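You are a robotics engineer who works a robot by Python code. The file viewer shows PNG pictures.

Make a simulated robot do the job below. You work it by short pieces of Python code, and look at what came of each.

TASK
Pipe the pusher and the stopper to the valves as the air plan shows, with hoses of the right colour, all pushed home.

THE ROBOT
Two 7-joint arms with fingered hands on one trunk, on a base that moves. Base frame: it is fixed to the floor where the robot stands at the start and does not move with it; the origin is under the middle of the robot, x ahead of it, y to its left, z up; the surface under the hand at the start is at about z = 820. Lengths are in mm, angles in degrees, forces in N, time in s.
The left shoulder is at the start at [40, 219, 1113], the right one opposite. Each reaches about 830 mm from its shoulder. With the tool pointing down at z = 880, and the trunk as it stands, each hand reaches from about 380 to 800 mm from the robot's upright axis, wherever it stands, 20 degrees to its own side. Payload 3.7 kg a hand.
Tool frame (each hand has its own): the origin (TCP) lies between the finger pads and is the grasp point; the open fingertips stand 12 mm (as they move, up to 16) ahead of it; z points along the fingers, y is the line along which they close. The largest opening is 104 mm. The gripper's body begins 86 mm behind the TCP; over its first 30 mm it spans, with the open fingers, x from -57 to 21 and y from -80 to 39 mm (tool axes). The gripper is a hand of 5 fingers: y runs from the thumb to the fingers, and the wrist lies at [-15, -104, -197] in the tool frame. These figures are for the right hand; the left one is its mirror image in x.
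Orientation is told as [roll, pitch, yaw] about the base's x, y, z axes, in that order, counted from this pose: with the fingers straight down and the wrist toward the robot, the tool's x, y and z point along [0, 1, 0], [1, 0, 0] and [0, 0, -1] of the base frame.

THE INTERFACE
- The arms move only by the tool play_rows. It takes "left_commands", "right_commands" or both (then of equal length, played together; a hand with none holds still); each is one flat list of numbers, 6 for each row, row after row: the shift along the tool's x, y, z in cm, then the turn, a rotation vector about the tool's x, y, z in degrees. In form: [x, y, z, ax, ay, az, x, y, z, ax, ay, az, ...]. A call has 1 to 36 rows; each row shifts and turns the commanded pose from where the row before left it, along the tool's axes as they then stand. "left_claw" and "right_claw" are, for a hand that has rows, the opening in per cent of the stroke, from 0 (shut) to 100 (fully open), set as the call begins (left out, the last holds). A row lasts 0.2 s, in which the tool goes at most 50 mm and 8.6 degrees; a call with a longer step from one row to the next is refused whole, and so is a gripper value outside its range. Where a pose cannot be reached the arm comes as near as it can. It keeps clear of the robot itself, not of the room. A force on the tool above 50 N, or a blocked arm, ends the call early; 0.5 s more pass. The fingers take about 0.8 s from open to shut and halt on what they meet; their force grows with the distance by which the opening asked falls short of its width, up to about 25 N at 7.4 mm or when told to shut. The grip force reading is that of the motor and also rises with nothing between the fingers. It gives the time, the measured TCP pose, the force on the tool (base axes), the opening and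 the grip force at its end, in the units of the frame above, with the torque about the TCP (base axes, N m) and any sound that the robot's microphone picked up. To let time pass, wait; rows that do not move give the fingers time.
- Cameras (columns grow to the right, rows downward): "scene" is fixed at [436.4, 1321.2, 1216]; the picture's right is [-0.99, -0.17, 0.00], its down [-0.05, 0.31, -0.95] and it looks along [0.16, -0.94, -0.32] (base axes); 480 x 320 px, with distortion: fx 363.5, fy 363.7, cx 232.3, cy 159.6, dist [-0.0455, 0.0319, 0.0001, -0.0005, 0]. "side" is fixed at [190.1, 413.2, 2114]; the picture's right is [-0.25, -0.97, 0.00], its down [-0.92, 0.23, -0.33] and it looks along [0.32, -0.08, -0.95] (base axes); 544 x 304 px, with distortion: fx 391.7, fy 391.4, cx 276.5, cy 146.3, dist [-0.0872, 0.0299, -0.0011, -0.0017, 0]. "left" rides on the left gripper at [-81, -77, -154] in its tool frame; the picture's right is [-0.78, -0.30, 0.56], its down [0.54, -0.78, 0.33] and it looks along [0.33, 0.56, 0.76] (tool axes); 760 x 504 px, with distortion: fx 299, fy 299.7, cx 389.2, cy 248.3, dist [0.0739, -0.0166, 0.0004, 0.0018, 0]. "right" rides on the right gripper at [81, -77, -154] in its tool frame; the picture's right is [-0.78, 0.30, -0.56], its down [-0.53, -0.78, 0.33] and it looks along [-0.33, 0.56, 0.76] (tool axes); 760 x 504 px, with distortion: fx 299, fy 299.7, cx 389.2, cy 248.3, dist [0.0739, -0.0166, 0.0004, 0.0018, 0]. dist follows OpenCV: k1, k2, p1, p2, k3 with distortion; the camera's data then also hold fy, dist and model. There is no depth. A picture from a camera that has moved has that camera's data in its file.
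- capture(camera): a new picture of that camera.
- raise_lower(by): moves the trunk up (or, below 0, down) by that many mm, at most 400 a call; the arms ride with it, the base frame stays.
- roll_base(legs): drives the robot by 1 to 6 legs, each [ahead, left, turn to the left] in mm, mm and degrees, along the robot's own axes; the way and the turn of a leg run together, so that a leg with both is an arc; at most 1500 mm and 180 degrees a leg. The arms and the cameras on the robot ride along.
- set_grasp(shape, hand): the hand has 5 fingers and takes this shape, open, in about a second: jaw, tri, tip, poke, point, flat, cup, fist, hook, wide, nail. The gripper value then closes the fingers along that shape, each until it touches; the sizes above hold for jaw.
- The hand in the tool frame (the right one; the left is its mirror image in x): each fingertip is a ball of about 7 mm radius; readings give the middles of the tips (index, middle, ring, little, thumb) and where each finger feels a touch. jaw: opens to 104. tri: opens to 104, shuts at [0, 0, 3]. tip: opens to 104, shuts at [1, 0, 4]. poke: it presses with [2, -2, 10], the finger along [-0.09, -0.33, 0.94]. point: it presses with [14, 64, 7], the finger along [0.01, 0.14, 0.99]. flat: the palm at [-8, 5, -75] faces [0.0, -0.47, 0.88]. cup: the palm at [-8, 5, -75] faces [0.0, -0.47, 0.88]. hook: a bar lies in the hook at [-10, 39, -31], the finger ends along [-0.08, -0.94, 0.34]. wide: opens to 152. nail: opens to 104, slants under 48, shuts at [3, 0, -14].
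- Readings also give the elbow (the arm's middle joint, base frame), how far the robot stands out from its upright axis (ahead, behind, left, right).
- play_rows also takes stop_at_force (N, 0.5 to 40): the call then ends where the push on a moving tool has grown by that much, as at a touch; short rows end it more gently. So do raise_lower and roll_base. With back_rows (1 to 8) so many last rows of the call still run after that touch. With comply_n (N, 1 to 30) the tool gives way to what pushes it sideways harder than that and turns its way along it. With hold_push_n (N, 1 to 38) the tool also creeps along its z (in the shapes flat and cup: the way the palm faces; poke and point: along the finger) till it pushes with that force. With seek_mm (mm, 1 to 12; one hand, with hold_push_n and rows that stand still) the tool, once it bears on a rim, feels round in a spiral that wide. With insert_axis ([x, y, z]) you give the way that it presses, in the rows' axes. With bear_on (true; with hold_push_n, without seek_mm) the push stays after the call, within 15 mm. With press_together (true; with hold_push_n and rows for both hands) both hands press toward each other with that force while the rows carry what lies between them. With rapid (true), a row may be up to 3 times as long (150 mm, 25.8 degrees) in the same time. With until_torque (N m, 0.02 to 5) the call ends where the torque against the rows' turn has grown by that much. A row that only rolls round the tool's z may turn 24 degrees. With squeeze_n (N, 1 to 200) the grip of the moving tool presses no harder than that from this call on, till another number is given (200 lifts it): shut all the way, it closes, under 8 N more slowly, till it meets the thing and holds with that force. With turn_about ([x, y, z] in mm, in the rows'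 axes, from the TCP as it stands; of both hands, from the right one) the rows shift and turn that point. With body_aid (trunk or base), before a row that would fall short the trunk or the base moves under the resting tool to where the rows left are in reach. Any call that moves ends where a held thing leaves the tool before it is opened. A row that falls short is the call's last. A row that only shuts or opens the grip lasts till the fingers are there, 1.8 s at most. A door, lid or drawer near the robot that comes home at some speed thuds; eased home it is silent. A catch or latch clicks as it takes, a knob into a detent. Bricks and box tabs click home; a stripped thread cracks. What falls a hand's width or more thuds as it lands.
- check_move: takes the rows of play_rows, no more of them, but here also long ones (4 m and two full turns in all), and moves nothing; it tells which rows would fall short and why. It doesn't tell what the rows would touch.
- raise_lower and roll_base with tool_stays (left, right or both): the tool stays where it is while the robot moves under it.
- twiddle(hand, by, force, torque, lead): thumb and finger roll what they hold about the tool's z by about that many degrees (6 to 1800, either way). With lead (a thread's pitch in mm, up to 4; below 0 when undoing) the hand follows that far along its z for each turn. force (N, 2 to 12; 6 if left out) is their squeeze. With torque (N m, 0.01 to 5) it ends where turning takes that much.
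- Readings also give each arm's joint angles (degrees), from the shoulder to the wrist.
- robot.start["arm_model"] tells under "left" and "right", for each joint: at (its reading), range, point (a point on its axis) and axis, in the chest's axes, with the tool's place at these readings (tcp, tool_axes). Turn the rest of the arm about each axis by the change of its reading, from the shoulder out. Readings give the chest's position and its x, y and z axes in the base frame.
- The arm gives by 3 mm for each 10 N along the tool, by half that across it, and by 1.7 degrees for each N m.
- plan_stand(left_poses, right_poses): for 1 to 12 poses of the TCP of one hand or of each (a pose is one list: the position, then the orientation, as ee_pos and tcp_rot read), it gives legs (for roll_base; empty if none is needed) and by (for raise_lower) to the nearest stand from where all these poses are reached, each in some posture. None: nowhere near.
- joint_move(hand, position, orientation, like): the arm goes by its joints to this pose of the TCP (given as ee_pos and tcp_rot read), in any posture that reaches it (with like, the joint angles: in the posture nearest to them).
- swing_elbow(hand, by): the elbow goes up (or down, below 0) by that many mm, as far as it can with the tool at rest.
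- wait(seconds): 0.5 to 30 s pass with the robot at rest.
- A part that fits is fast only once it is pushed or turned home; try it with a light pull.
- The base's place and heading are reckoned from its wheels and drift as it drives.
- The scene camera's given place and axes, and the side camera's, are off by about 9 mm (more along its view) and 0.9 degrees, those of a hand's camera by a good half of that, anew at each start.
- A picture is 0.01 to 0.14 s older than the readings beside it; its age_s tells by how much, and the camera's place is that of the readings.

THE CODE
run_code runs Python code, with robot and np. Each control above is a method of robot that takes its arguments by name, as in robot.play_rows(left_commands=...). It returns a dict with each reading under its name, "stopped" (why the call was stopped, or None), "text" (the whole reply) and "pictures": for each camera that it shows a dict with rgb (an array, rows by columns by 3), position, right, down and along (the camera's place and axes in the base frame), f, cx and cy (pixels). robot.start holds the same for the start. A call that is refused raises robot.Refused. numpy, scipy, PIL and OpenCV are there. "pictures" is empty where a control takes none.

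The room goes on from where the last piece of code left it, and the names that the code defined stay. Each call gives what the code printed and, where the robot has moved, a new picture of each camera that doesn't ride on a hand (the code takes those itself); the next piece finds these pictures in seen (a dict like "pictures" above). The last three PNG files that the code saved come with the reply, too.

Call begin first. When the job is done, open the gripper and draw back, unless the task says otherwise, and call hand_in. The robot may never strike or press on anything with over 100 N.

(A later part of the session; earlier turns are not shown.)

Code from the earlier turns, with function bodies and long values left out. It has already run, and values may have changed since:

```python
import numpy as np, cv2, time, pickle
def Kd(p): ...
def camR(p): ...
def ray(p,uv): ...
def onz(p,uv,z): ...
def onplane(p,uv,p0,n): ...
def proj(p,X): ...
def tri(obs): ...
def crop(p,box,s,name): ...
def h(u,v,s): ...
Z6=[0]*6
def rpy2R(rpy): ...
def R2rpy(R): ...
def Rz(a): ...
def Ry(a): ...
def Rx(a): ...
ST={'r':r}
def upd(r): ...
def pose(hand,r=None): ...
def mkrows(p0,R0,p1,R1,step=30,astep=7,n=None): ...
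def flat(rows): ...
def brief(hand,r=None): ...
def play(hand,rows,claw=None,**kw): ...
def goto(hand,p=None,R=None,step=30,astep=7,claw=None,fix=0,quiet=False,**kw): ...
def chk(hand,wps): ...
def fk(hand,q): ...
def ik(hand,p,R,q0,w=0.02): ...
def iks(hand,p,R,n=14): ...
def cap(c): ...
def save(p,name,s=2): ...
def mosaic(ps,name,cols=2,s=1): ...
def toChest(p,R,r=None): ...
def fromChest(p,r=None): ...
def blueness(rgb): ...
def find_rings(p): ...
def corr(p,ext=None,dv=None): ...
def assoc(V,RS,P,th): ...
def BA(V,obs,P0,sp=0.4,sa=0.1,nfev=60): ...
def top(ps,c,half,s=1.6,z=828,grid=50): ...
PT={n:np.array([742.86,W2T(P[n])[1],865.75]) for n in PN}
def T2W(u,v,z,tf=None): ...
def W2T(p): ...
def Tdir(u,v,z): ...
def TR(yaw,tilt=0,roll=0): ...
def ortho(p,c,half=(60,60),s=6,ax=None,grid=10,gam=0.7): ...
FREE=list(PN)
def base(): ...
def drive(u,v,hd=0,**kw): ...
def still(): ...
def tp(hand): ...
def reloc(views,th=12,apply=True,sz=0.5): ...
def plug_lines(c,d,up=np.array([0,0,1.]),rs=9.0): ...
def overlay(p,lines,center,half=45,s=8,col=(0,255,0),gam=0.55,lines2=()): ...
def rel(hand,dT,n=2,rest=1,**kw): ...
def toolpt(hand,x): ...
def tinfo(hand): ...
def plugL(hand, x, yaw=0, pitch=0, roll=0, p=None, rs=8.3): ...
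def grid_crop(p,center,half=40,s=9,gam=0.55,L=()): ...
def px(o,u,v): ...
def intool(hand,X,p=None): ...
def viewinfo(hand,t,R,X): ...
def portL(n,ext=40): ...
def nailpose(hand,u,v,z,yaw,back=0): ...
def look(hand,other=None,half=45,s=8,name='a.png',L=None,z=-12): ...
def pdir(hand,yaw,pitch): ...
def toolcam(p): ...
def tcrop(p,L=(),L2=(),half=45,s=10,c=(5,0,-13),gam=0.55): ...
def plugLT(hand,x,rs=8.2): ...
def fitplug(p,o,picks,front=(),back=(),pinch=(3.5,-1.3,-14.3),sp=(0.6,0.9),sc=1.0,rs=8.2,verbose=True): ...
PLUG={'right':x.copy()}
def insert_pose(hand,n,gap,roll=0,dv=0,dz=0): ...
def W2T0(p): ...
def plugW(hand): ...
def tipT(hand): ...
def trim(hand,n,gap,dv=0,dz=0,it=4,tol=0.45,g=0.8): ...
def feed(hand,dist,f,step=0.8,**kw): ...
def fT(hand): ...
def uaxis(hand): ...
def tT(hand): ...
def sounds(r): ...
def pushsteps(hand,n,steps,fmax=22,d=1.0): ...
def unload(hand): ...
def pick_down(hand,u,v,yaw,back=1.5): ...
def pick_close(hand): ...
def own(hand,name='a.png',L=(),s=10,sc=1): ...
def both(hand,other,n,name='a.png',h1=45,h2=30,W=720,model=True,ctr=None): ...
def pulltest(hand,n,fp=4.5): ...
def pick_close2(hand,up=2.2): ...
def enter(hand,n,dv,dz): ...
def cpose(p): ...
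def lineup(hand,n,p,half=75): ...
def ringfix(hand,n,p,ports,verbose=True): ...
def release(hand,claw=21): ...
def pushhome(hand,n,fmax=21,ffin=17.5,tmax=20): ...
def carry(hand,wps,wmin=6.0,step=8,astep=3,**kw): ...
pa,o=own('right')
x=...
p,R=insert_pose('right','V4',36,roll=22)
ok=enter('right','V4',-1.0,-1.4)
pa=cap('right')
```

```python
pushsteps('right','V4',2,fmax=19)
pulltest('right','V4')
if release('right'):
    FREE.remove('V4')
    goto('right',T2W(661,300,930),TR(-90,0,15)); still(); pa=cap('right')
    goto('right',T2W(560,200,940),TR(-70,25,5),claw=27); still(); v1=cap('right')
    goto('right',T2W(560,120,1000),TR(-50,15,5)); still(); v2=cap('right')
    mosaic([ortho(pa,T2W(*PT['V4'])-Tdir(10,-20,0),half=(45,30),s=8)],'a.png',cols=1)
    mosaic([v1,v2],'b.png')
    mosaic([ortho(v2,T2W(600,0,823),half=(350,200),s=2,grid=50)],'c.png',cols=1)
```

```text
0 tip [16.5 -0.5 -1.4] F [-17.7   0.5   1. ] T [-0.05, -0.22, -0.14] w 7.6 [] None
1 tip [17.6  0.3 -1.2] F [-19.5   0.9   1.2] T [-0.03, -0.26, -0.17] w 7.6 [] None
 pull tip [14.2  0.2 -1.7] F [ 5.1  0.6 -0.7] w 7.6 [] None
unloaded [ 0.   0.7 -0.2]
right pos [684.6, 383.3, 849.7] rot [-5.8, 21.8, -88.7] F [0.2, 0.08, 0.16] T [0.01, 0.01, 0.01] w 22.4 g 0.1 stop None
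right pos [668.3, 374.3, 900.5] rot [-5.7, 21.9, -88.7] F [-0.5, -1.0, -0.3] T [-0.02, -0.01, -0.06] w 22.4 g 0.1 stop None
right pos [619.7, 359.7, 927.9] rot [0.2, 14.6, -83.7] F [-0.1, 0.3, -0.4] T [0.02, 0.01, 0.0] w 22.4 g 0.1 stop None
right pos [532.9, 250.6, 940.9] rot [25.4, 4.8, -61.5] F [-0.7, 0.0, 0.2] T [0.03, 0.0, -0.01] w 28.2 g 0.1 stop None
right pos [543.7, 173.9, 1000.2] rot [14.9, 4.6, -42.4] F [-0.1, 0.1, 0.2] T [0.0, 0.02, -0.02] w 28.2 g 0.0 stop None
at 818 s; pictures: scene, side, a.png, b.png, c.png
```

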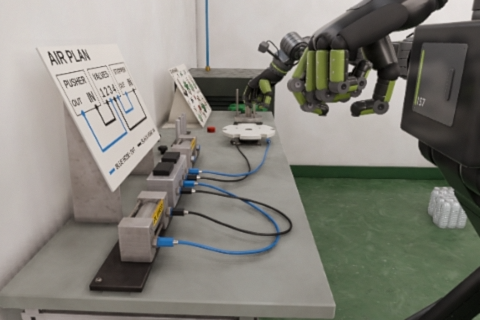

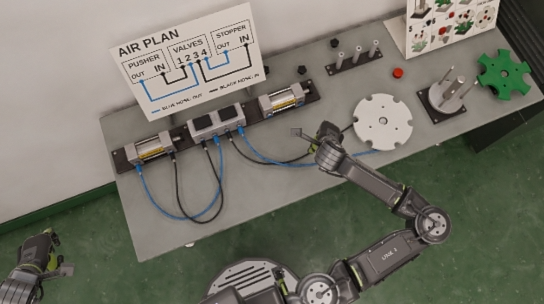

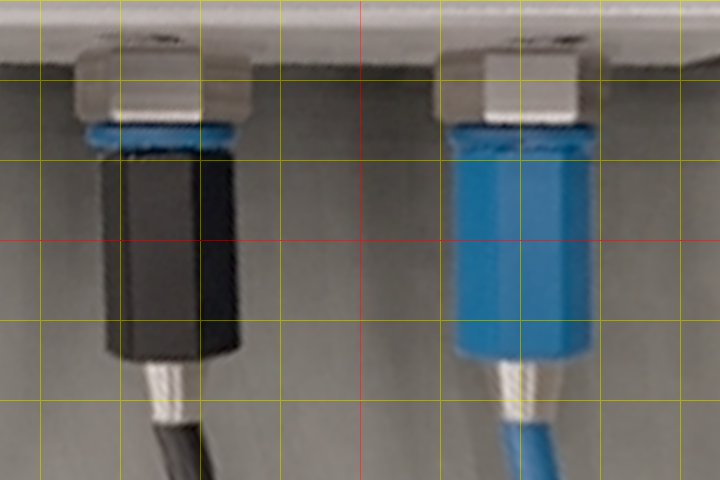

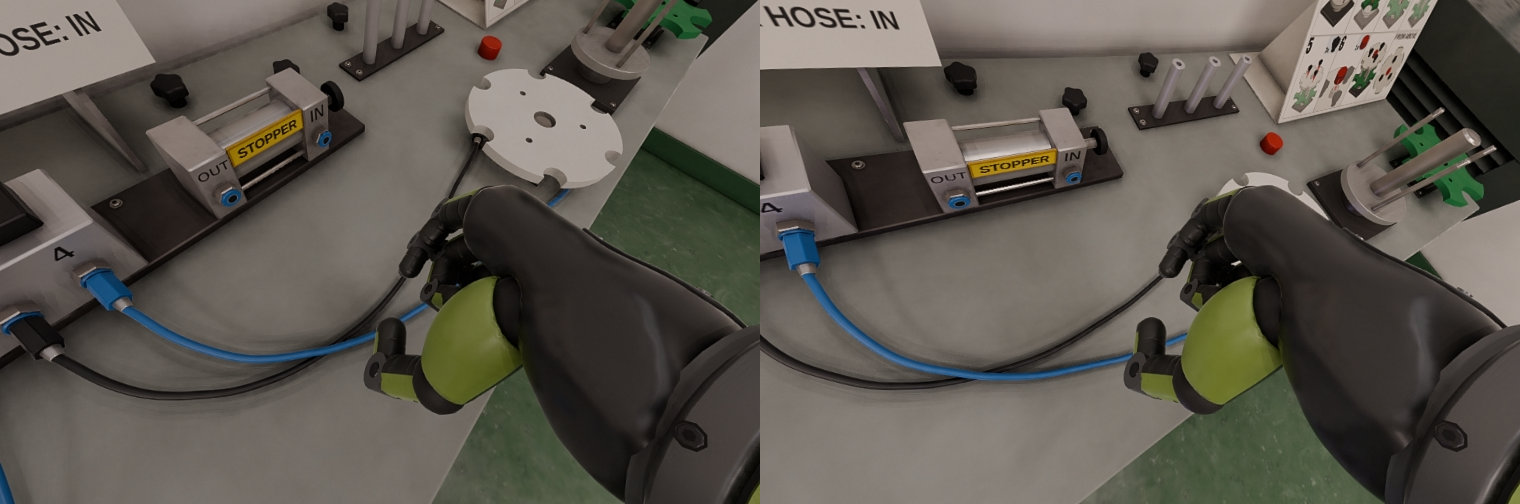

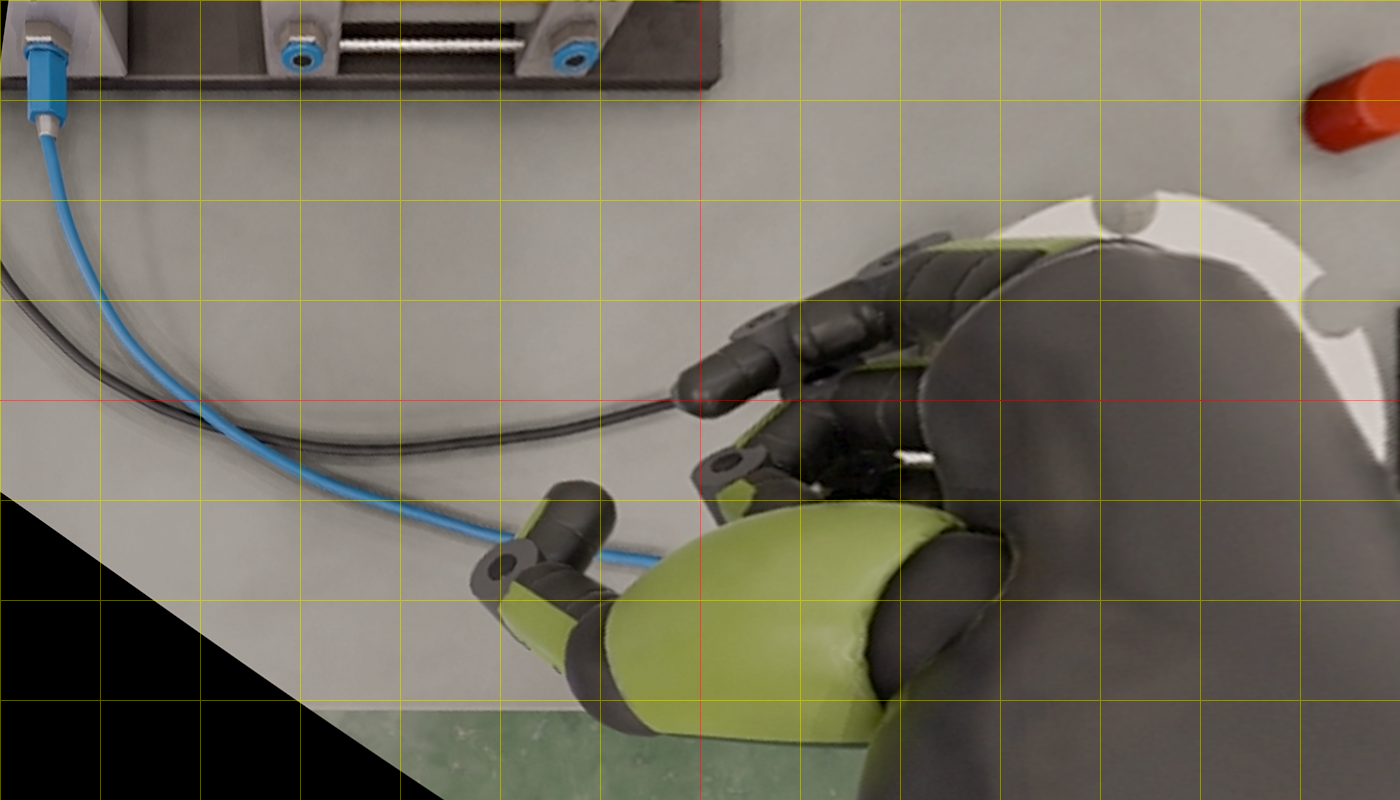

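```python
goto('right',T2W(440,170,1180),TR(0))
drive(150,-130)
print(tp('left'),tp('right'))
still(); v1=cap('left'); v1r=cap('right')
goto('left',T2W(570,170,960),TR(20,0,5),claw=27); still(); v2=cap('left')
goto('left',T2W(560,60,980),TR(10,-10,0)); still(); v3=cap('left')
reloc([v1,v2,v3],th=20)
mosaic([v1,v3],'b.png')
mosaic([ortho(v3,T2W(600,-50,823),half=(250,200),s=2.4,grid=50)],'c.png',cols=1)
```

```text
right pos [414.1, 207.5, 1182.2] rot [0.0, 0.0, 6.0] F [-0.3, 0.3, 0.4] T [0.0, 0.0, 0.02] w 28.2 g 0.0 stop None
base [ 155.  -110.6    0.3] None
[ 521.7  222.5 1127.8] [ 466.9 -471.3 1180.6]
left pos [547.3, 223.5, 962.7] rot [0.2, 5.4, 26.1] F [0.7, -0.2, 1.0] T [0.01, 0.03, 0.01] w 28.6 g 0.1 stop None
left pos [545.9, 111.0, 980.6] rot [-10.1, -0.2, 16.6] F [0.2, 0.3, 1.1] T [-0.01, -0.01, -0.01] w 28.6 g 0.1 stop None
reloc ['0SO', '0SI', '1SO', '1SI', '2SI'] rms 0.49 tf [5.81, -5.72, 5.02, -0.32] shift at V2 [-0.2  8.7 -0.8] dA -0.44
at 830 s; pictures: scene, side, b.png, c.png
```

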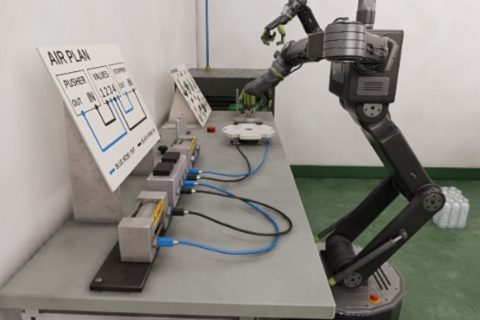

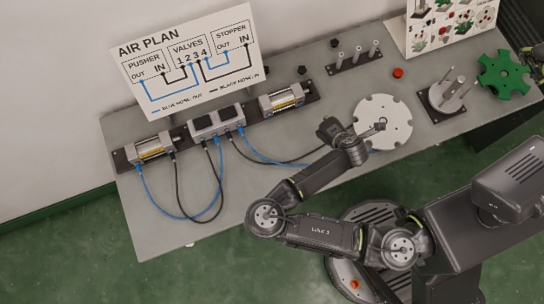

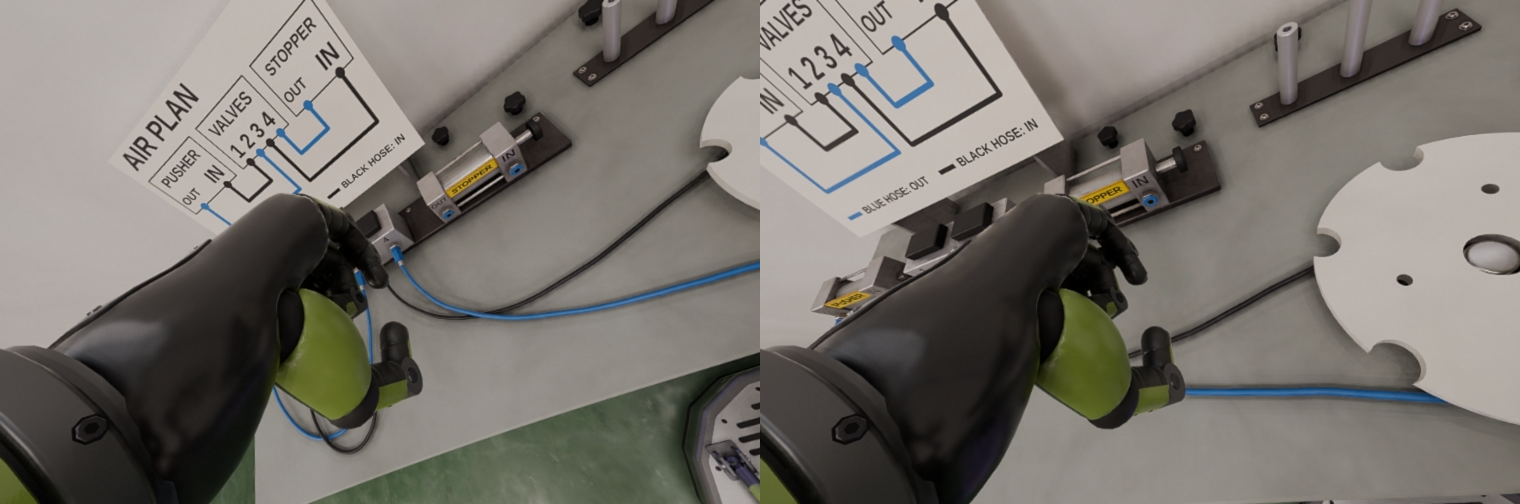

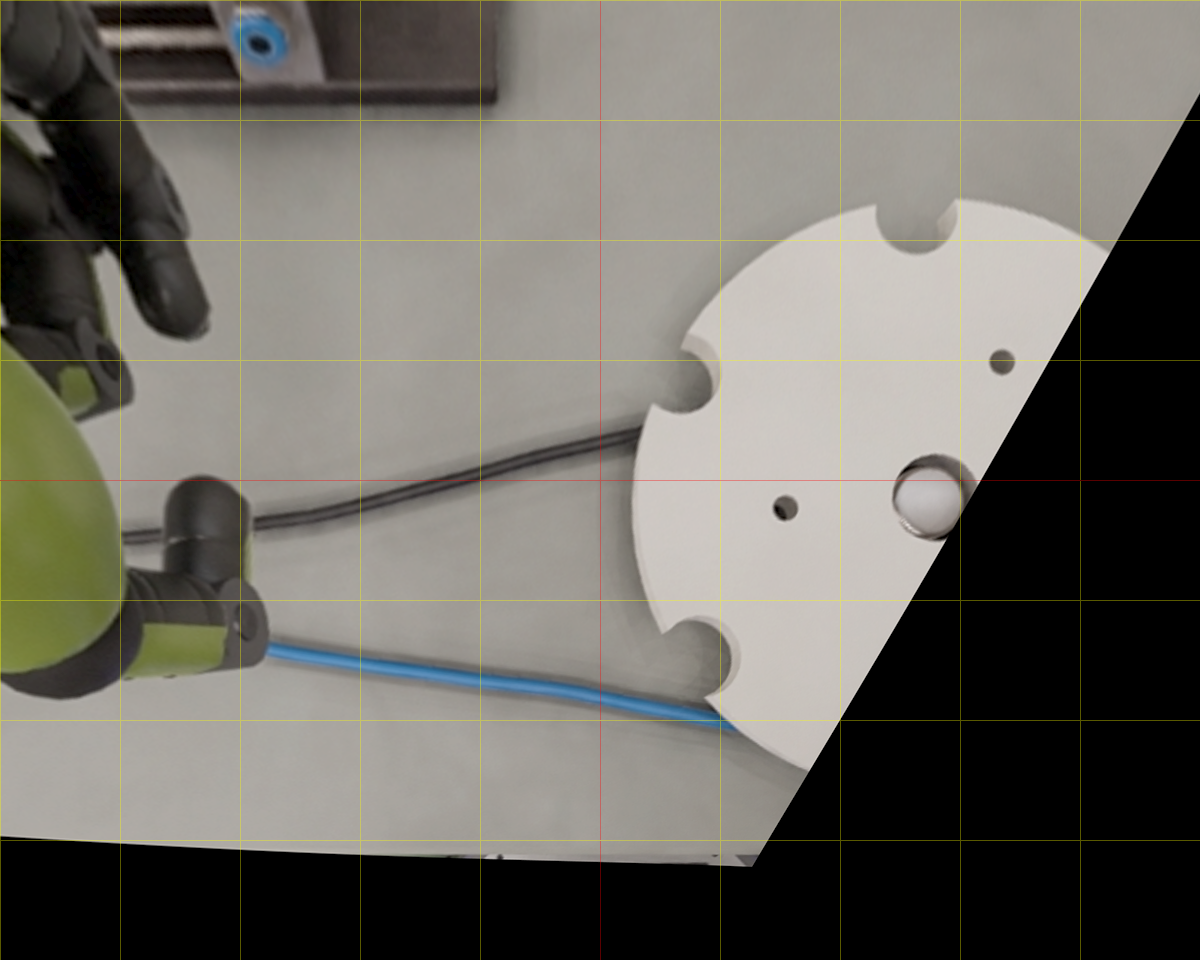

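```python
upd(robot.set_grasp(shape='tri',hand='left')); r=play('left',[Z6]*5,claw=22)
R=TR(15); r=goto('left',T2W(600.3,5,900),R,step=15)
r=goto('left',T2W(600.3,5,838),R,step=4,stop_at_force=3)
r=play('left',[Z6]*10,hold_push_n=2.5); brief('left'); p0=cap('left')
r=play('left',[Z6]*8,claw=0,squeeze_n=8,hold_push_n=2); brief('left'); tinfo('left'); p1=cap('left')
mosaic([tcrop(p,s=6,half=60,c=(0,0,4))[0] for p in (p0,p1)],'a.png')
```

```text
left pos [592.9, 70.2, 899.3] rot [-0.1, -0.2, 21.0] F [0.2, -0.2, 0.7] T [0.0, -0.04, -0.02] w 22.9 g 0.1 stop None
left pos [588.9, 69.9, 835.6] rot [0.2, 0.1, 20.4] F [-0.1, 0.6, -0.1] T [0.01, -0.01, -0.01] w 22.9 g 0.0 stop None
left pos [592.0, 70.5, 832.9] rot [0.2, 0.1, 20.4] F [-0.04, 0.35, 1.3] T [0.03, -0.02, -0.01] w 24.2 g 0.1 stop None
   >> left_touch: [[-9.4, 18.8, 11.9], -, -, -, [-4.2, -23.4, 11.6]]
left pos [590.5, 69.6, 833.9] rot [0.2, 0.1, 20.4] F [0.76, 0.13, 3.39] T [-0.01, -0.02, 0.0] w 0.1 g 7.9 stop None
  T [599.7   3.9 834.2] tips [[-9.2, 0.2, 5.0], [8.9, 3.3, 5.1], [-0.2, -9.5, 3.4]]
at 843 s; pictures: scene, side, a.png
```

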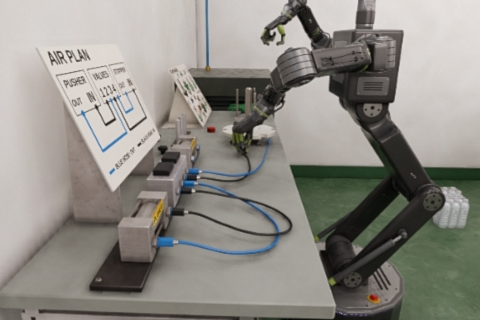

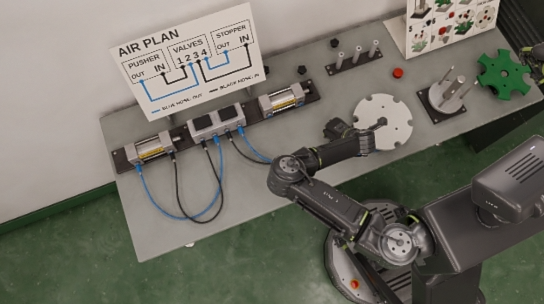

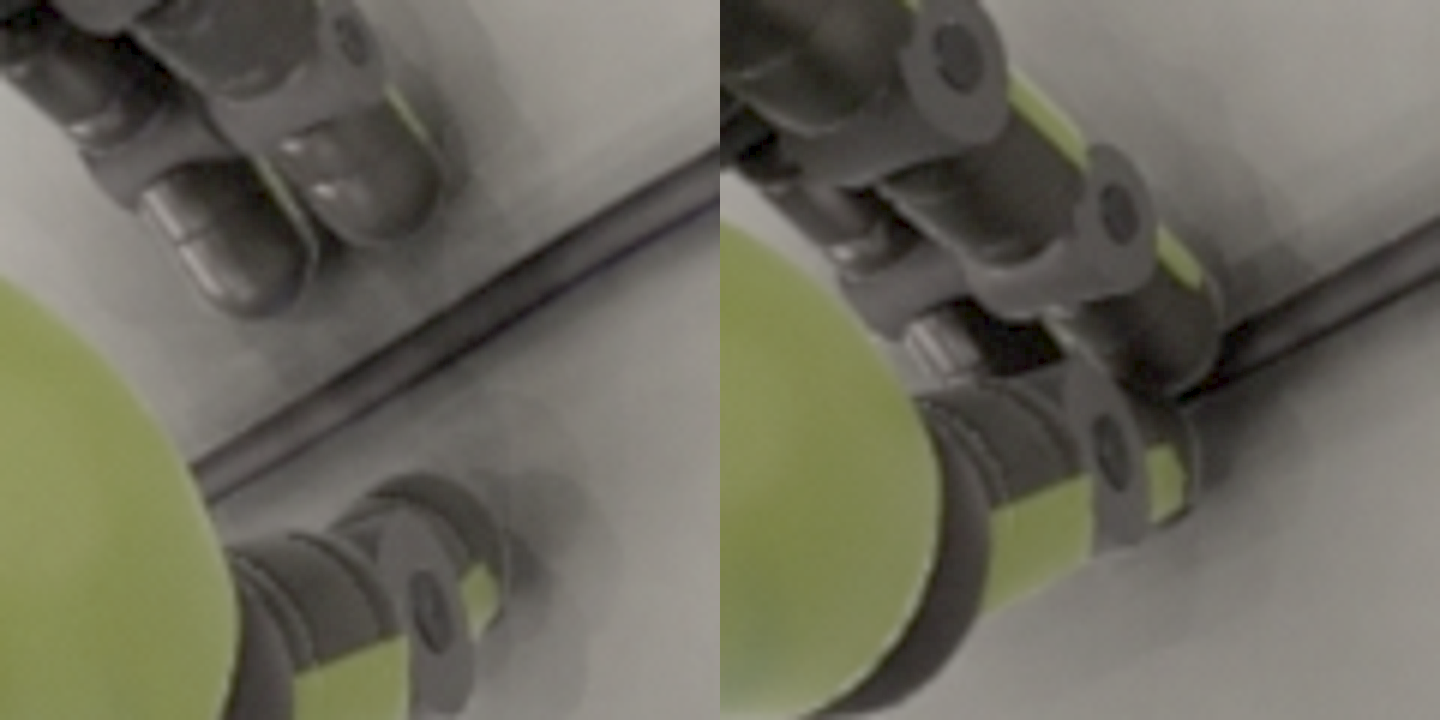

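```python
r=play('left',[Z6]*4,claw=22); r=rel('left',(0,0,35),n=6)
upd(robot.set_grasp(shape='nail',hand='left')); r=play('left',[Z6]*5,claw=18)
p,R=nailpose('left',599.5,5,845,15,0); r=goto('left',p,R,step=6)
p,R=nailpose('left',599.5,5,818,15,0); r=goto('left',p,R,step=3,stop_at_force=3)
r=play('left',[Z6]*12,hold_push_n=3); brief('left'); p0=cap('left')
r=play('left',[Z6]*8,claw=0,squeeze_n=6,hold_push_n=3); brief('left'); tinfo('left'); p1=cap('left')
mosaic([tcrop(p,s=6,half=60,c=(0,0,-8))[0] for p in (p0,p1)],'a.png')
```

```text
left pos [590.0, 73.0, 843.6] rot [0.3, 0.2, 20.9] F [-0.1, 0.4, 0.6] T [-0.05, 0.01, 0.0] w 18.6 g 0.1 stop None
left pos [591.7, 74.4, 817.6] rot [-0.1, -0.1, 21.0] F [0.4, -0.2, -0.3] T [-0.01, -0.04, -0.02] w 18.6 g 0.0 stop None
left pos [590.2, 73.2, 812.6] rot [0.0, -0.2, 21.0] F [-0.05, 0.28, 1.81] T [0.03, -0.06, -0.03] w 18.7 g 0.0 stop None
   >> left_touch: [[-6.6, 13.4, -7.3], -, -, -, -]
left pos [590.4, 74.3, 811.9] rot [-0.1, 0.0, 21.0] F [0.04, 0.99, 2.68] T [0.01, -0.02, 0.01] w 2.6 g 6.0 stop None
   >> left_touch: [[-8.6, 8.2, -8.1], -, -, -, -]
  T [600.1   8.6 812.2] tips [[-5.3, 4.6, -15.7], [8.9, -1.1, -59.2], [-3.5, -11.3, -16.5]]
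at 860 s; pictures: scene, side, a.png
```

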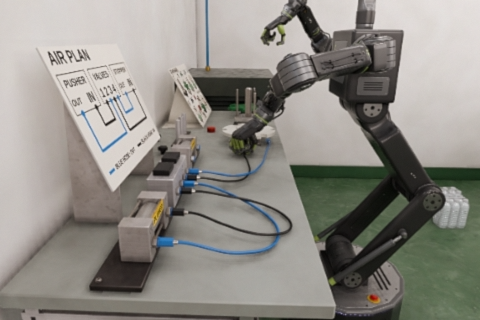

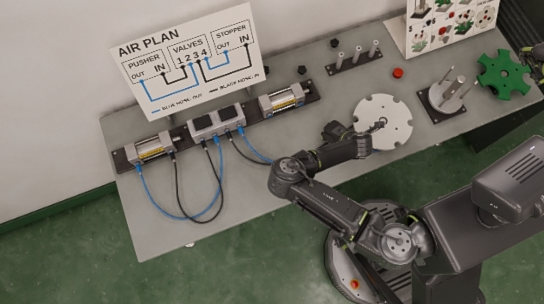

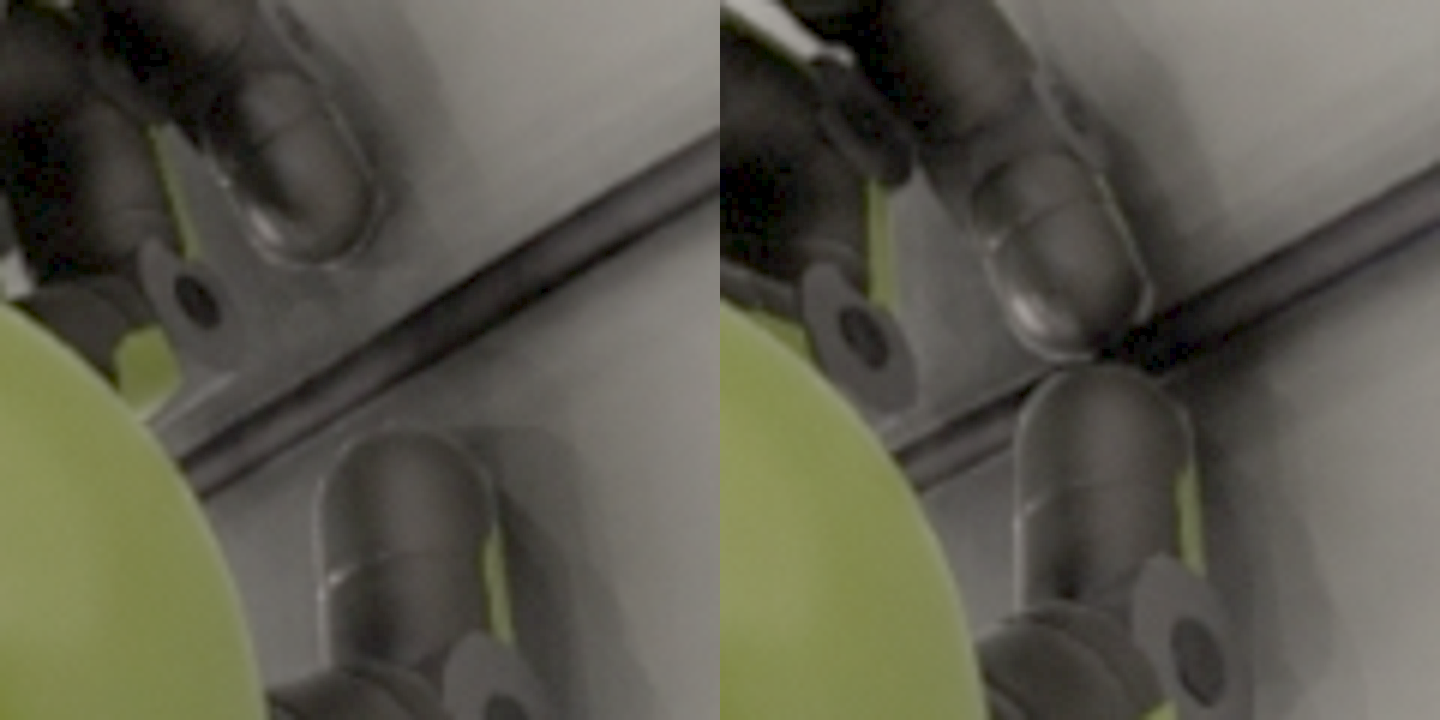

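```python
r=play('left',[[0,0,-0.3,0,0,0]]*3+[Z6]*2,claw=0,squeeze_n=8); brief('left')
r=goto('left',T2W(594,80,822),TR(17),step=5,stop_at_force=4)
still(); p1=cap('left'); save(p1,'b.png',1.3)
```

```text
left pos [590.0, 73.4, 818.9] rot [0.0, -0.1, 20.9] F [0.4, 0.04, -0.24] T [0.0, 0.03, 0.04] w 0.2 g 8.4 stop None
left pos [577.7, 144.2, 823.4] rot [0.2, 0.1, 22.7] F [-0.4, 0.7, -0.1] T [-0.01, 0.01, 0.0] w 0.2 g 7.8 stop None
at 865 s; pictures: scene, side, b.png
```

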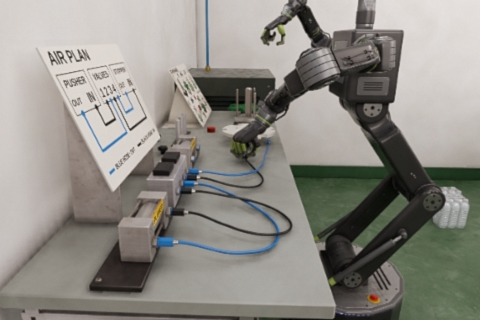

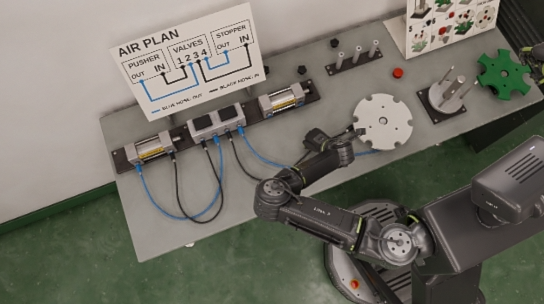

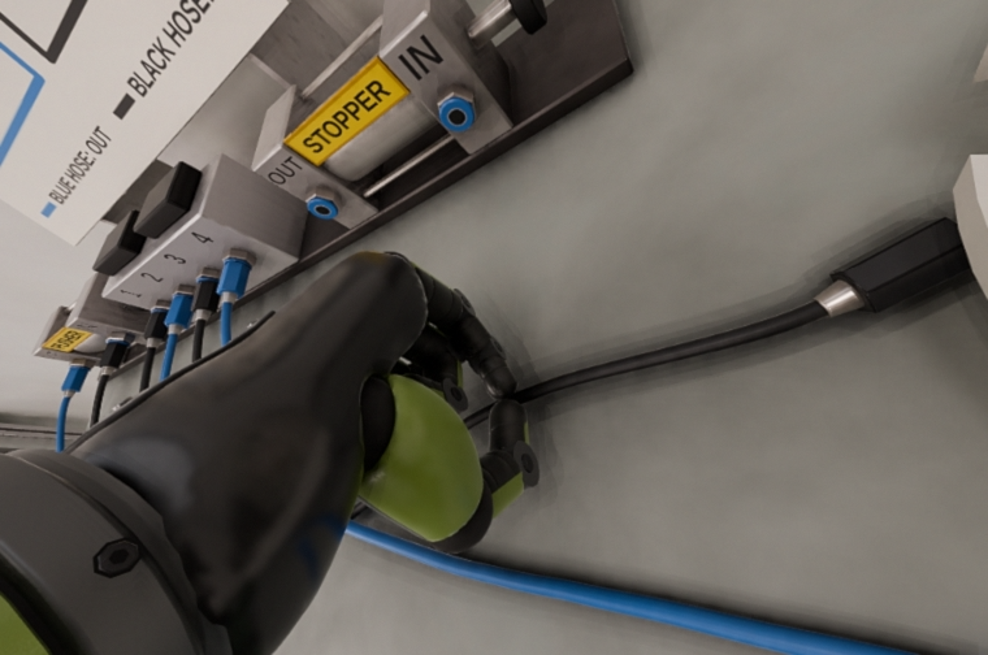

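```python
r=goto('left',T2W(603,170,826),TR(28),step=5,stop_at_force=4)
r=rel('left',(0,0,-8),n=4,stop_at_force=2); brief('left')
r=play('left',[Z6]*5,claw=16); r=rel('left',(0,0,50),n=8,stop_at_force=4)
goto('left',T2W(600,110,920),TR(20,0,0),claw=27); still(); p1=cap('left')
save(p1,'b.png',1)
mosaic([ortho(p1,T2W(600,50,826.7),half=(150,130),s=3)],'c.png',cols=1)
```

```text
left pos [576.0, 235.9, 825.7] rot [-0.6, -0.2, 33.7] F [-0.5, -0.3, 0.0] T [-0.02, 0.0, 0.0] w 0.2 g 7.8 stop None
left pos [577.8, 234.7, 816.3] rot [-0.5, -0.2, 33.7] F [-0.4, 0.0, -0.8] T [-0.02, 0.02, -0.03] w 0.2 g 8.3 stop None
left pos [581.5, 174.6, 920.3] rot [0.2, -0.1, 25.8] F [0.5, 0.4, 1.0] T [0.04, -0.06, -0.01] w 27.7 g 0.0 stop None
at 876 s; pictures: scene, side, b.png, c.png
```

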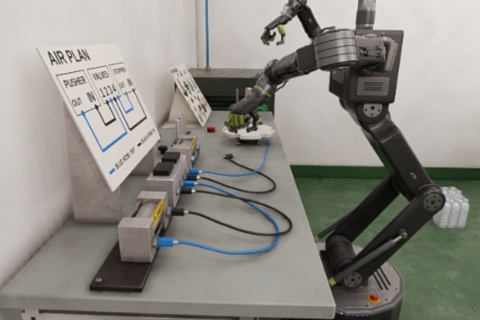

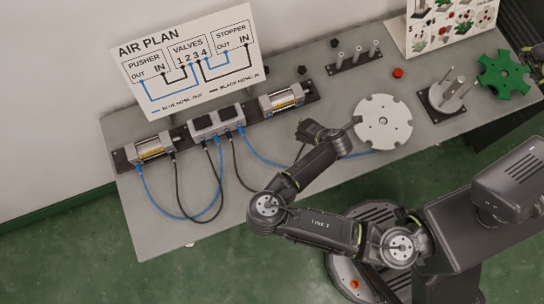

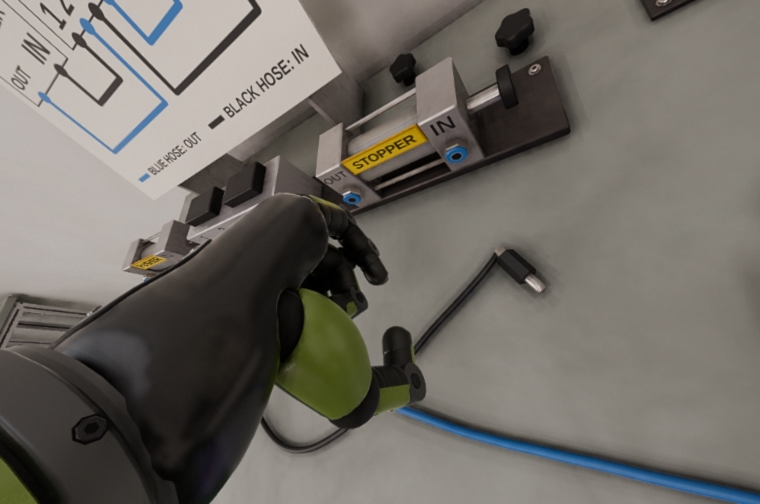

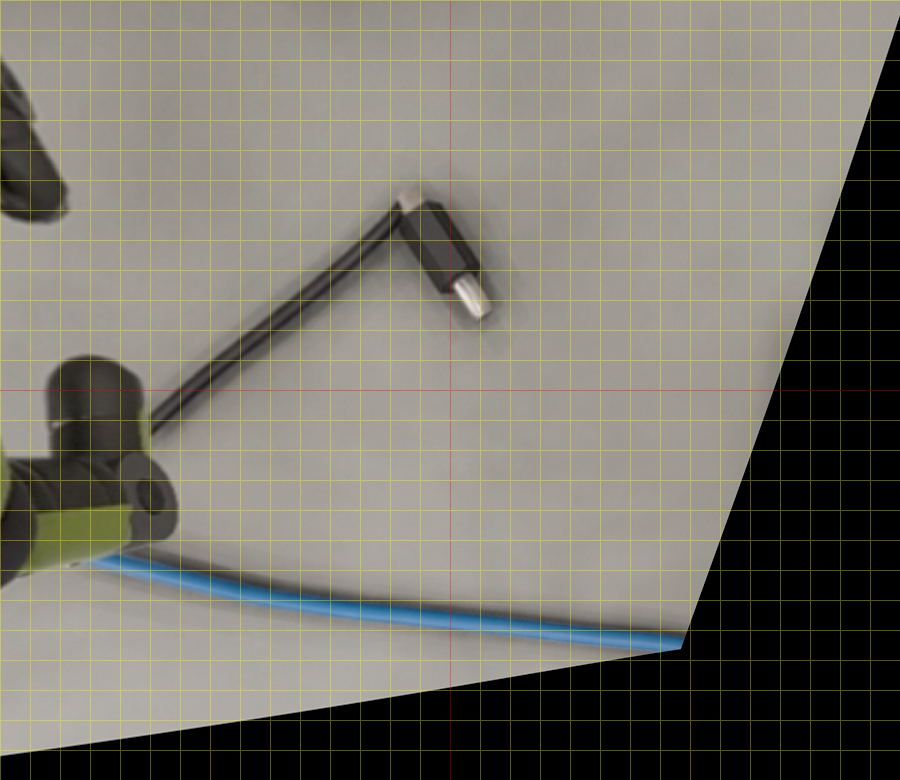

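```python
upd(robot.wait(seconds=2))
PLUG['left']=np.array([-3.6,-1.2,-13.5,0.01,-2,30.])
p,R=insert_pose('left','SI',35,roll=5); p2,R2=insert_pose('left','SI',-22,roll=5)
chk('left',[(T2W(647,53,880),TR(-58)),(T2W(647,53,811),TR(-58)),(T2W(647,53,830),TR(-58)),(T2W(655,60,835),TR(10)),(p,R),(p2,R2)])
goto('left',T2W(650,60,880),TR(-50)); still(); p1=cap('left'); print(ST['r']['left_joint angles'])
mosaic([ortho(p1,T2W(647,53,826.7),half=(60,50),s=7)],'a.png',cols=1)
```

```text
left hand would fall short: row 6, 7, 8, 9 (row 6: joint 7 at its end (1 is at the shoulder); short by 13.0 mm and 13.0 degrees; another posture of the arm reaches the last pose; with body_aid the robot looks for a place from which the rows are in reach)
left fingertips at the last pose, as now bent (base frame): [[717.0, 181.0, 863.0], [709.0, 158.0, 899.0], [693.0, 154.0, 909.0], [681.0, 151.0, 915.0], [720.0, 138.0, 868.0]]
left pos [629.1, 135.1, 881.3] rot [0.1, 0.0, -39.4] F [-0.1, -0.2, 0.5] T [0.0, 0.02, 0.03] w 27.7 g 0.1 stop None
   >> left hand out of reach, approached as far as the arm can: row 11 (row 11: joint 7 at its end (1 is at the shoulder); short by 5.0 mm and 5.0 degrees)
[108.5, 49.3, -133.1, 104.8, -90.5, 22.5, -171.9]
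at 881 s; pictures: scene, side, a.png
```

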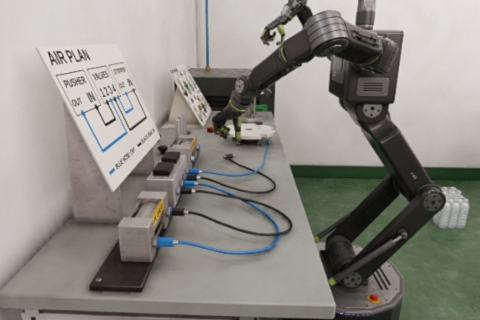

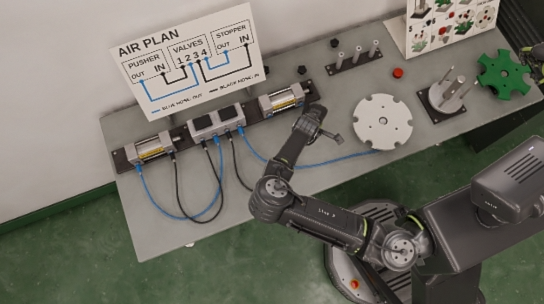

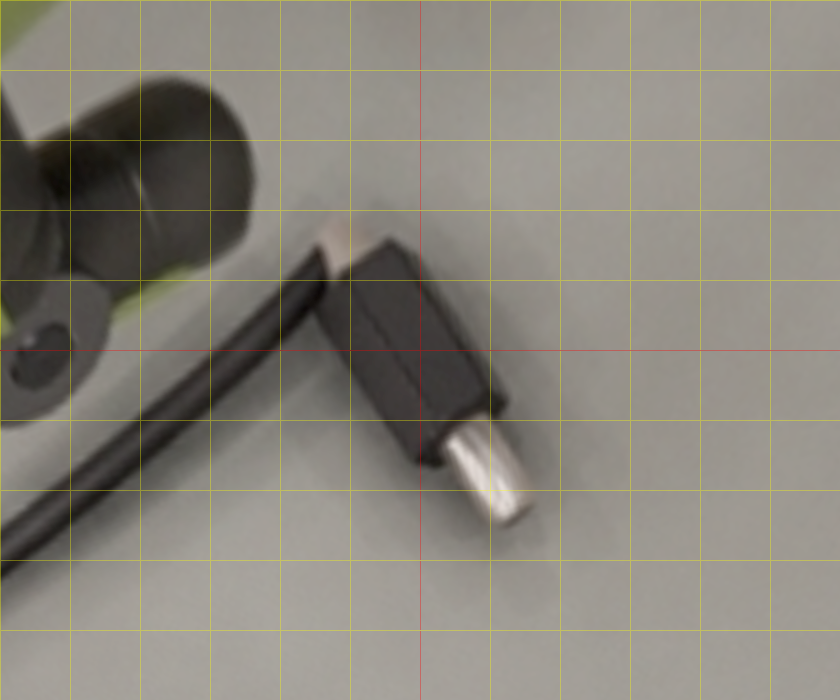

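```python
goto('left',T2W(647,54,880),TR(-38))
upd(robot.set_grasp(shape='tip',hand='left')); r=play('left',[Z6]*5,claw=27)
R=TR(-38); r=goto('left',T2W(646,53.5,850),R,step=6); r=goto('left',T2W(646,53.5,837),R,step=3,stop_at_force=3)
r=play('left',[Z6]*10,hold_push_n=2.5); brief('left'); p0=cap('left')
r=play('left',[Z6]*8,claw=0,squeeze_n=6,hold_push_n=2); brief('left'); tinfo('left'); p1=cap('left')
mosaic([tcrop(p,s=6,half=60,c=(0,0,4))[0] for p in (p0,p1)],'a.png')
```

```text
left pos [633.7, 121.6, 880.0] rot [-0.4, 0.1, -32.3] F [-0.9, 0.5, 1.0] T [0.02, 0.05, 0.02] w 27.7 g 0.0 stop None
left pos [631.4, 124.2, 849.9] rot [0.3, 0.2, -32.1] F [0.4, -0.4, -0.2] T [0.0, 0.04, -0.03] w 29.5 g 0.0 stop None
left pos [631.7, 124.4, 837.0] rot [-0.1, 0.0, -32.3] F [-0.6, 0.6, -0.5] T [0.03, -0.01, 0.0] w 29.5 g 0.0 stop None
left pos [632.3, 124.6, 832.4] rot [-0.1, -0.3, -32.2] F [-0.15, 0.06, 1.48] T [-0.04, -0.03, 0.04] w 27.8 g 0.0 stop None
   >> left_touch: [[-3.5, 22.2, 11.6], -, -, -, -]
left pos [632.0, 124.8, 832.6] rot [0.0, -0.1, -32.2] F [0.45, -0.31, 2.36] T [0.0, 0.01, -0.03] w 12.5 g 6.3 stop None
   >> left_touch: [[0.3, 7.8, 5.6], -, -, -, [-2.2, -11.4, 4.6]]
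  T [646.6  54.6 832.9] tips [[-0.2, 12.2, 3.8], [8.2, -3.2, -57.6], [-1.2, -15.2, 3.8]]
at 893 s; pictures: scene, side, a.png
```

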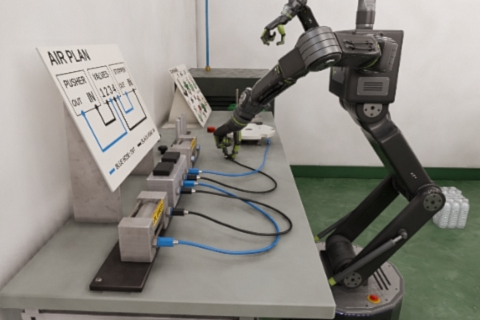

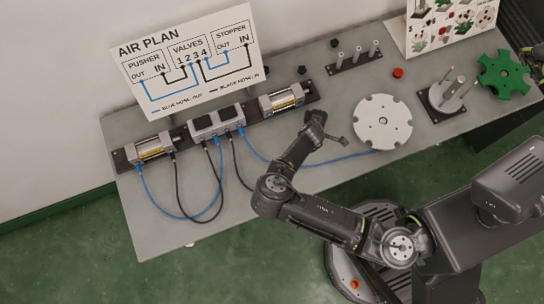

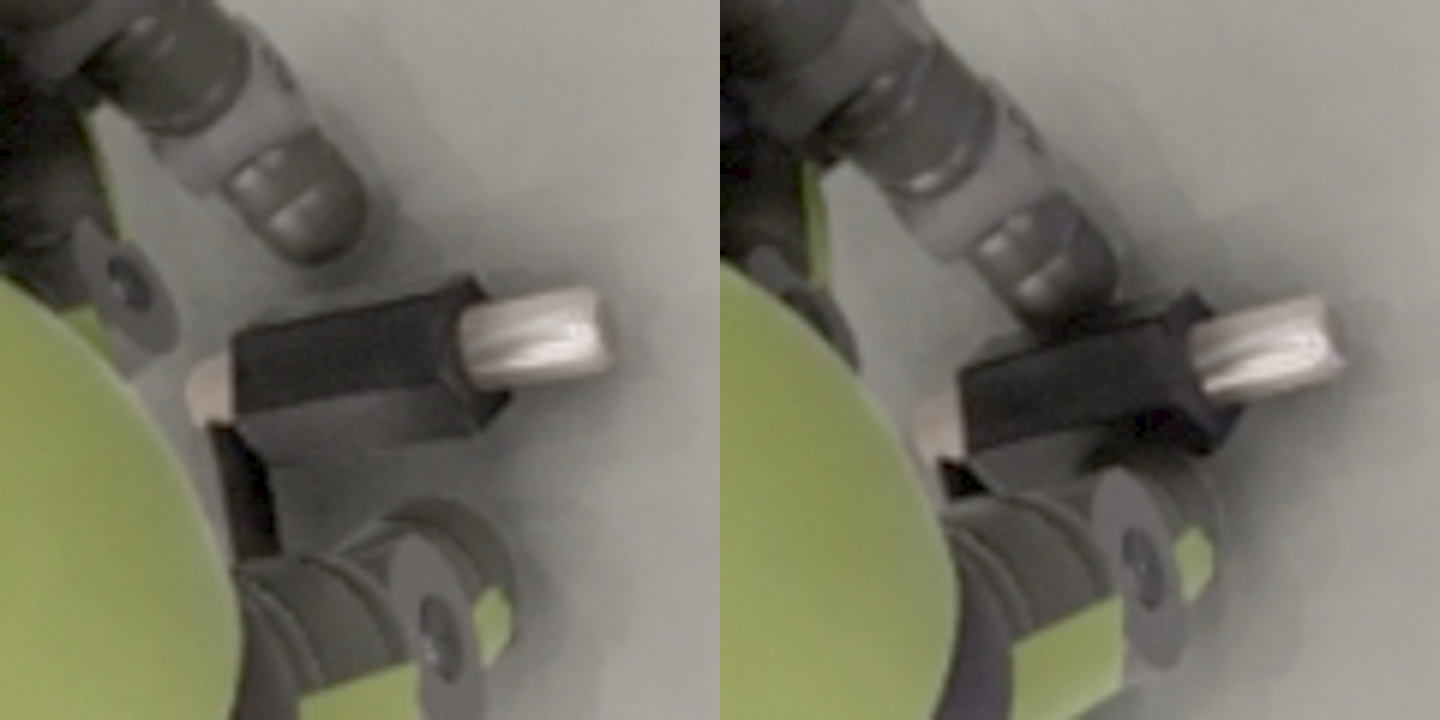

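```python
r=rel('left',(0,0,2.5))
p0,R0=pose('left'); piv=T2W(661,63,0); piv[2]=p0[2]
wps=[(piv+Rz(a)@(p0-piv),Rz(a)@R0) for a in (24,48,72,96)]
ok=carry('left',wps,wmin=4,step=6,astep=4)
r=rel('left',(0,0,-2),stop_at_force=2)
r=play('left',[Z6]*5,claw=30); r=rel('left',(0,0,60),n=8)
upd(robot.set_grasp(shape='nail',hand='left')); r=play('left',[Z6]*5,claw=27)
goto('left',T2W(650,70,890),TR(40)); still(); p1=cap('left')
mosaic([ortho(p1,T2W(675,50,826.7),half=(60,50),s=7)],'a.png',cols=1)
```

```text
left pos [635.9, 120.6, 836.8] rot [0.1, -0.3, -8.2] F [0.2, -0.6, -0.9] T [0.0, -0.01, 0.03] w 12.1 g 5.4 stop None
   >> left_touch: [[0.5, 6.4, 4.2], -, -, -, [-2.0, -10.8, 4.7]]
left pos [641.2, 116.7, 834.3] rot [0.1, 0.0, 15.7] F [-1.7, 0.9, 3.0] T [0.02, 0.05, 0.0] w 9.6 g 5.8 stop None
   >> left_touch: [[0.3, 7.2, 5.3], -, -, -, [-1.3, -10.6, 5.2]]
left pos [650.2, 114.9, 833.0] rot [0.1, 0.1, 40.0] F [-1.5, 0.2, 1.9] T [0.01, 0.04, -0.03] w 10.3 g 5.7 stop None
   >> left_touch: [[-0.1, 7.8, 6.8], -, -, -, [-1.1, -9.9, 5.6]]
left pos [657.2, 119.2, 835.3] rot [0.0, -0.1, 63.4] F [-0.8, 0.7, 0.0] T [0.01, 0.01, -0.03] w 10.8 g 4.4 stop None
   >> left_touch: [[-0.3, 7.0, 7.9], -, -, -, [-2.3, -9.3, 5.9]]
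left pos [633.2, 139.3, 887.5] rot [0.0, 0.0, 46.0] F [0.6, 0.0, 0.2] T [0.01, -0.02, -0.01] w 28.4 g 0.1 stop None
at 912 s; pictures: scene, side, a.png
```

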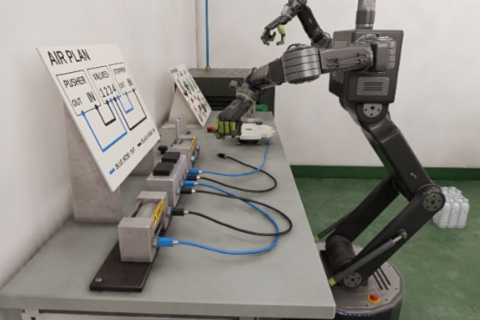

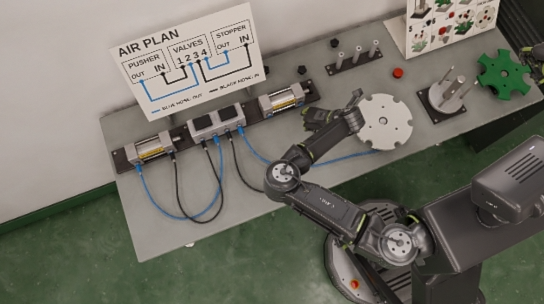

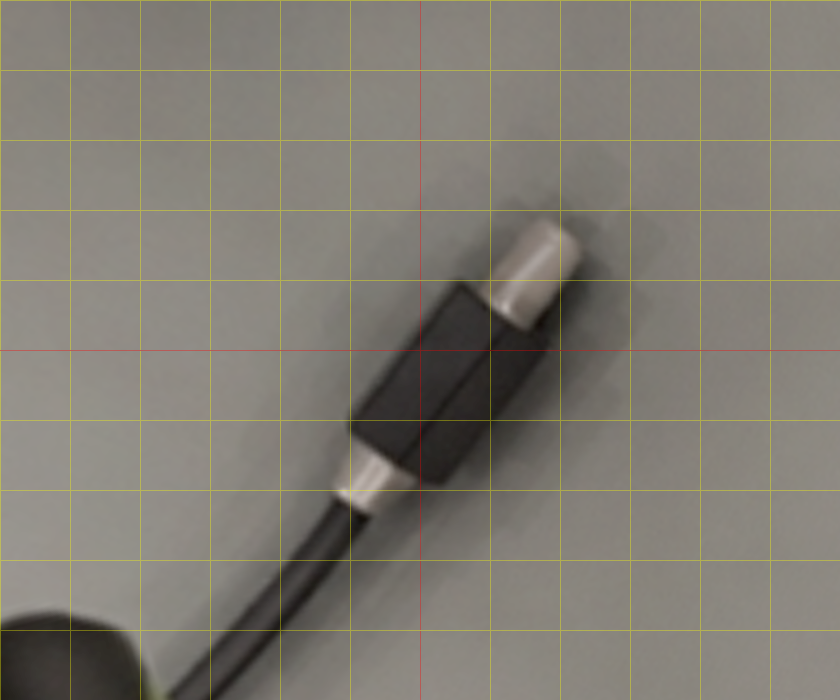

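```python
if pick_down('left',670.3,45.7,52,back=2):
    r=play('left',[Z6]*4,hold_push_n=3); brief('left')
    p0=cap('left')
    if pick_close2('left',up=1.9):
        p1=cap('left')
        mosaic([tcrop(p0,s=7)[0],tcrop(p1,s=7)[0]],'b.png')
        p,R=insert_pose('left','SI',45,roll=5)
        ok=carry('left',[(p,R)])
        upd(robot.wait(seconds=1.5)); pa,o=own('left'); print(ST['r']['left_joint angles'])
```

```text
left pos [652.6, 121.1, 814.0] rot [0.3, 0.0, 58.1] F [0.13, 0.35, 1.99] T [0.03, -0.04, -0.01] w 27.0 g 0.0 stop None
   >> left_touch: [[-5.6, 17.1, -5.8], -, -, -, -]
  T [666.7  48.8 814.3] tips [[-0.6, 21.2, -12.0], [9.5, -3.1, -47.2], [-2.1, -21.9, -15.2]]
left pos [653.4, 119.9, 813.9] rot [0.4, 0.1, 58.0] F [-0.39, -0.22, 3.17] T [0.04, -0.05, 0.05] w 28.9 g 0.1 stop None
   >> left_touch: [[-6.2, 17.1, -7.5], -, -, -, -]
left pos [653.3, 120.3, 814.5] rot [0.4, 0.2, 58.0] F [0.1, 0.05, 0.07] T [0.01, -0.03, 0.0] w 10.4 g 5.1 stop None
   >> left_touch: [[-4.2, 7.3, -14.1], -, -, -, [-3.1, -8.8, -12.8]]
  T [667.3  48.  814.8] tips [[-4.0, 12.4, -13.3], [9.5, -2.5, -57.4], [-3.4, -14.4, -14.8]]
left pos [652.7, 120.1, 825.8] rot [0.4, 0.2, 58.0] F [0.02, 0.03, -0.22] T [-0.02, 0.02, 0.03] w 7.8 g 24.1 stop None
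   >> left_touch: [[-1.6, 6.4, -13.4], -, -, -, [-2.7, -9.2, -13.4]]
  T [666.7  47.8 826.1] tips [[-2.0, 9.4, -13.5], [8.9, -2.2, -58.9], [-3.4, -14.4, -14.8]]
left pos [650.2, 151.3, 851.5] rot [2.0, 5.1, 95.8] F [0.8, -0.3, -0.2] T [-0.01, -0.02, 0.0] w 7.7 g 24.9 stop None
   >> left_touch: [[-2.5, 6.0, -12.3], -, -, -, [-2.8, -8.4, -13.1]]
[82.1, 26.0, -99.1, 81.3, -111.9, 103.9, -35.0]
at 933 s; pictures: scene, side, b.png, a.png
```

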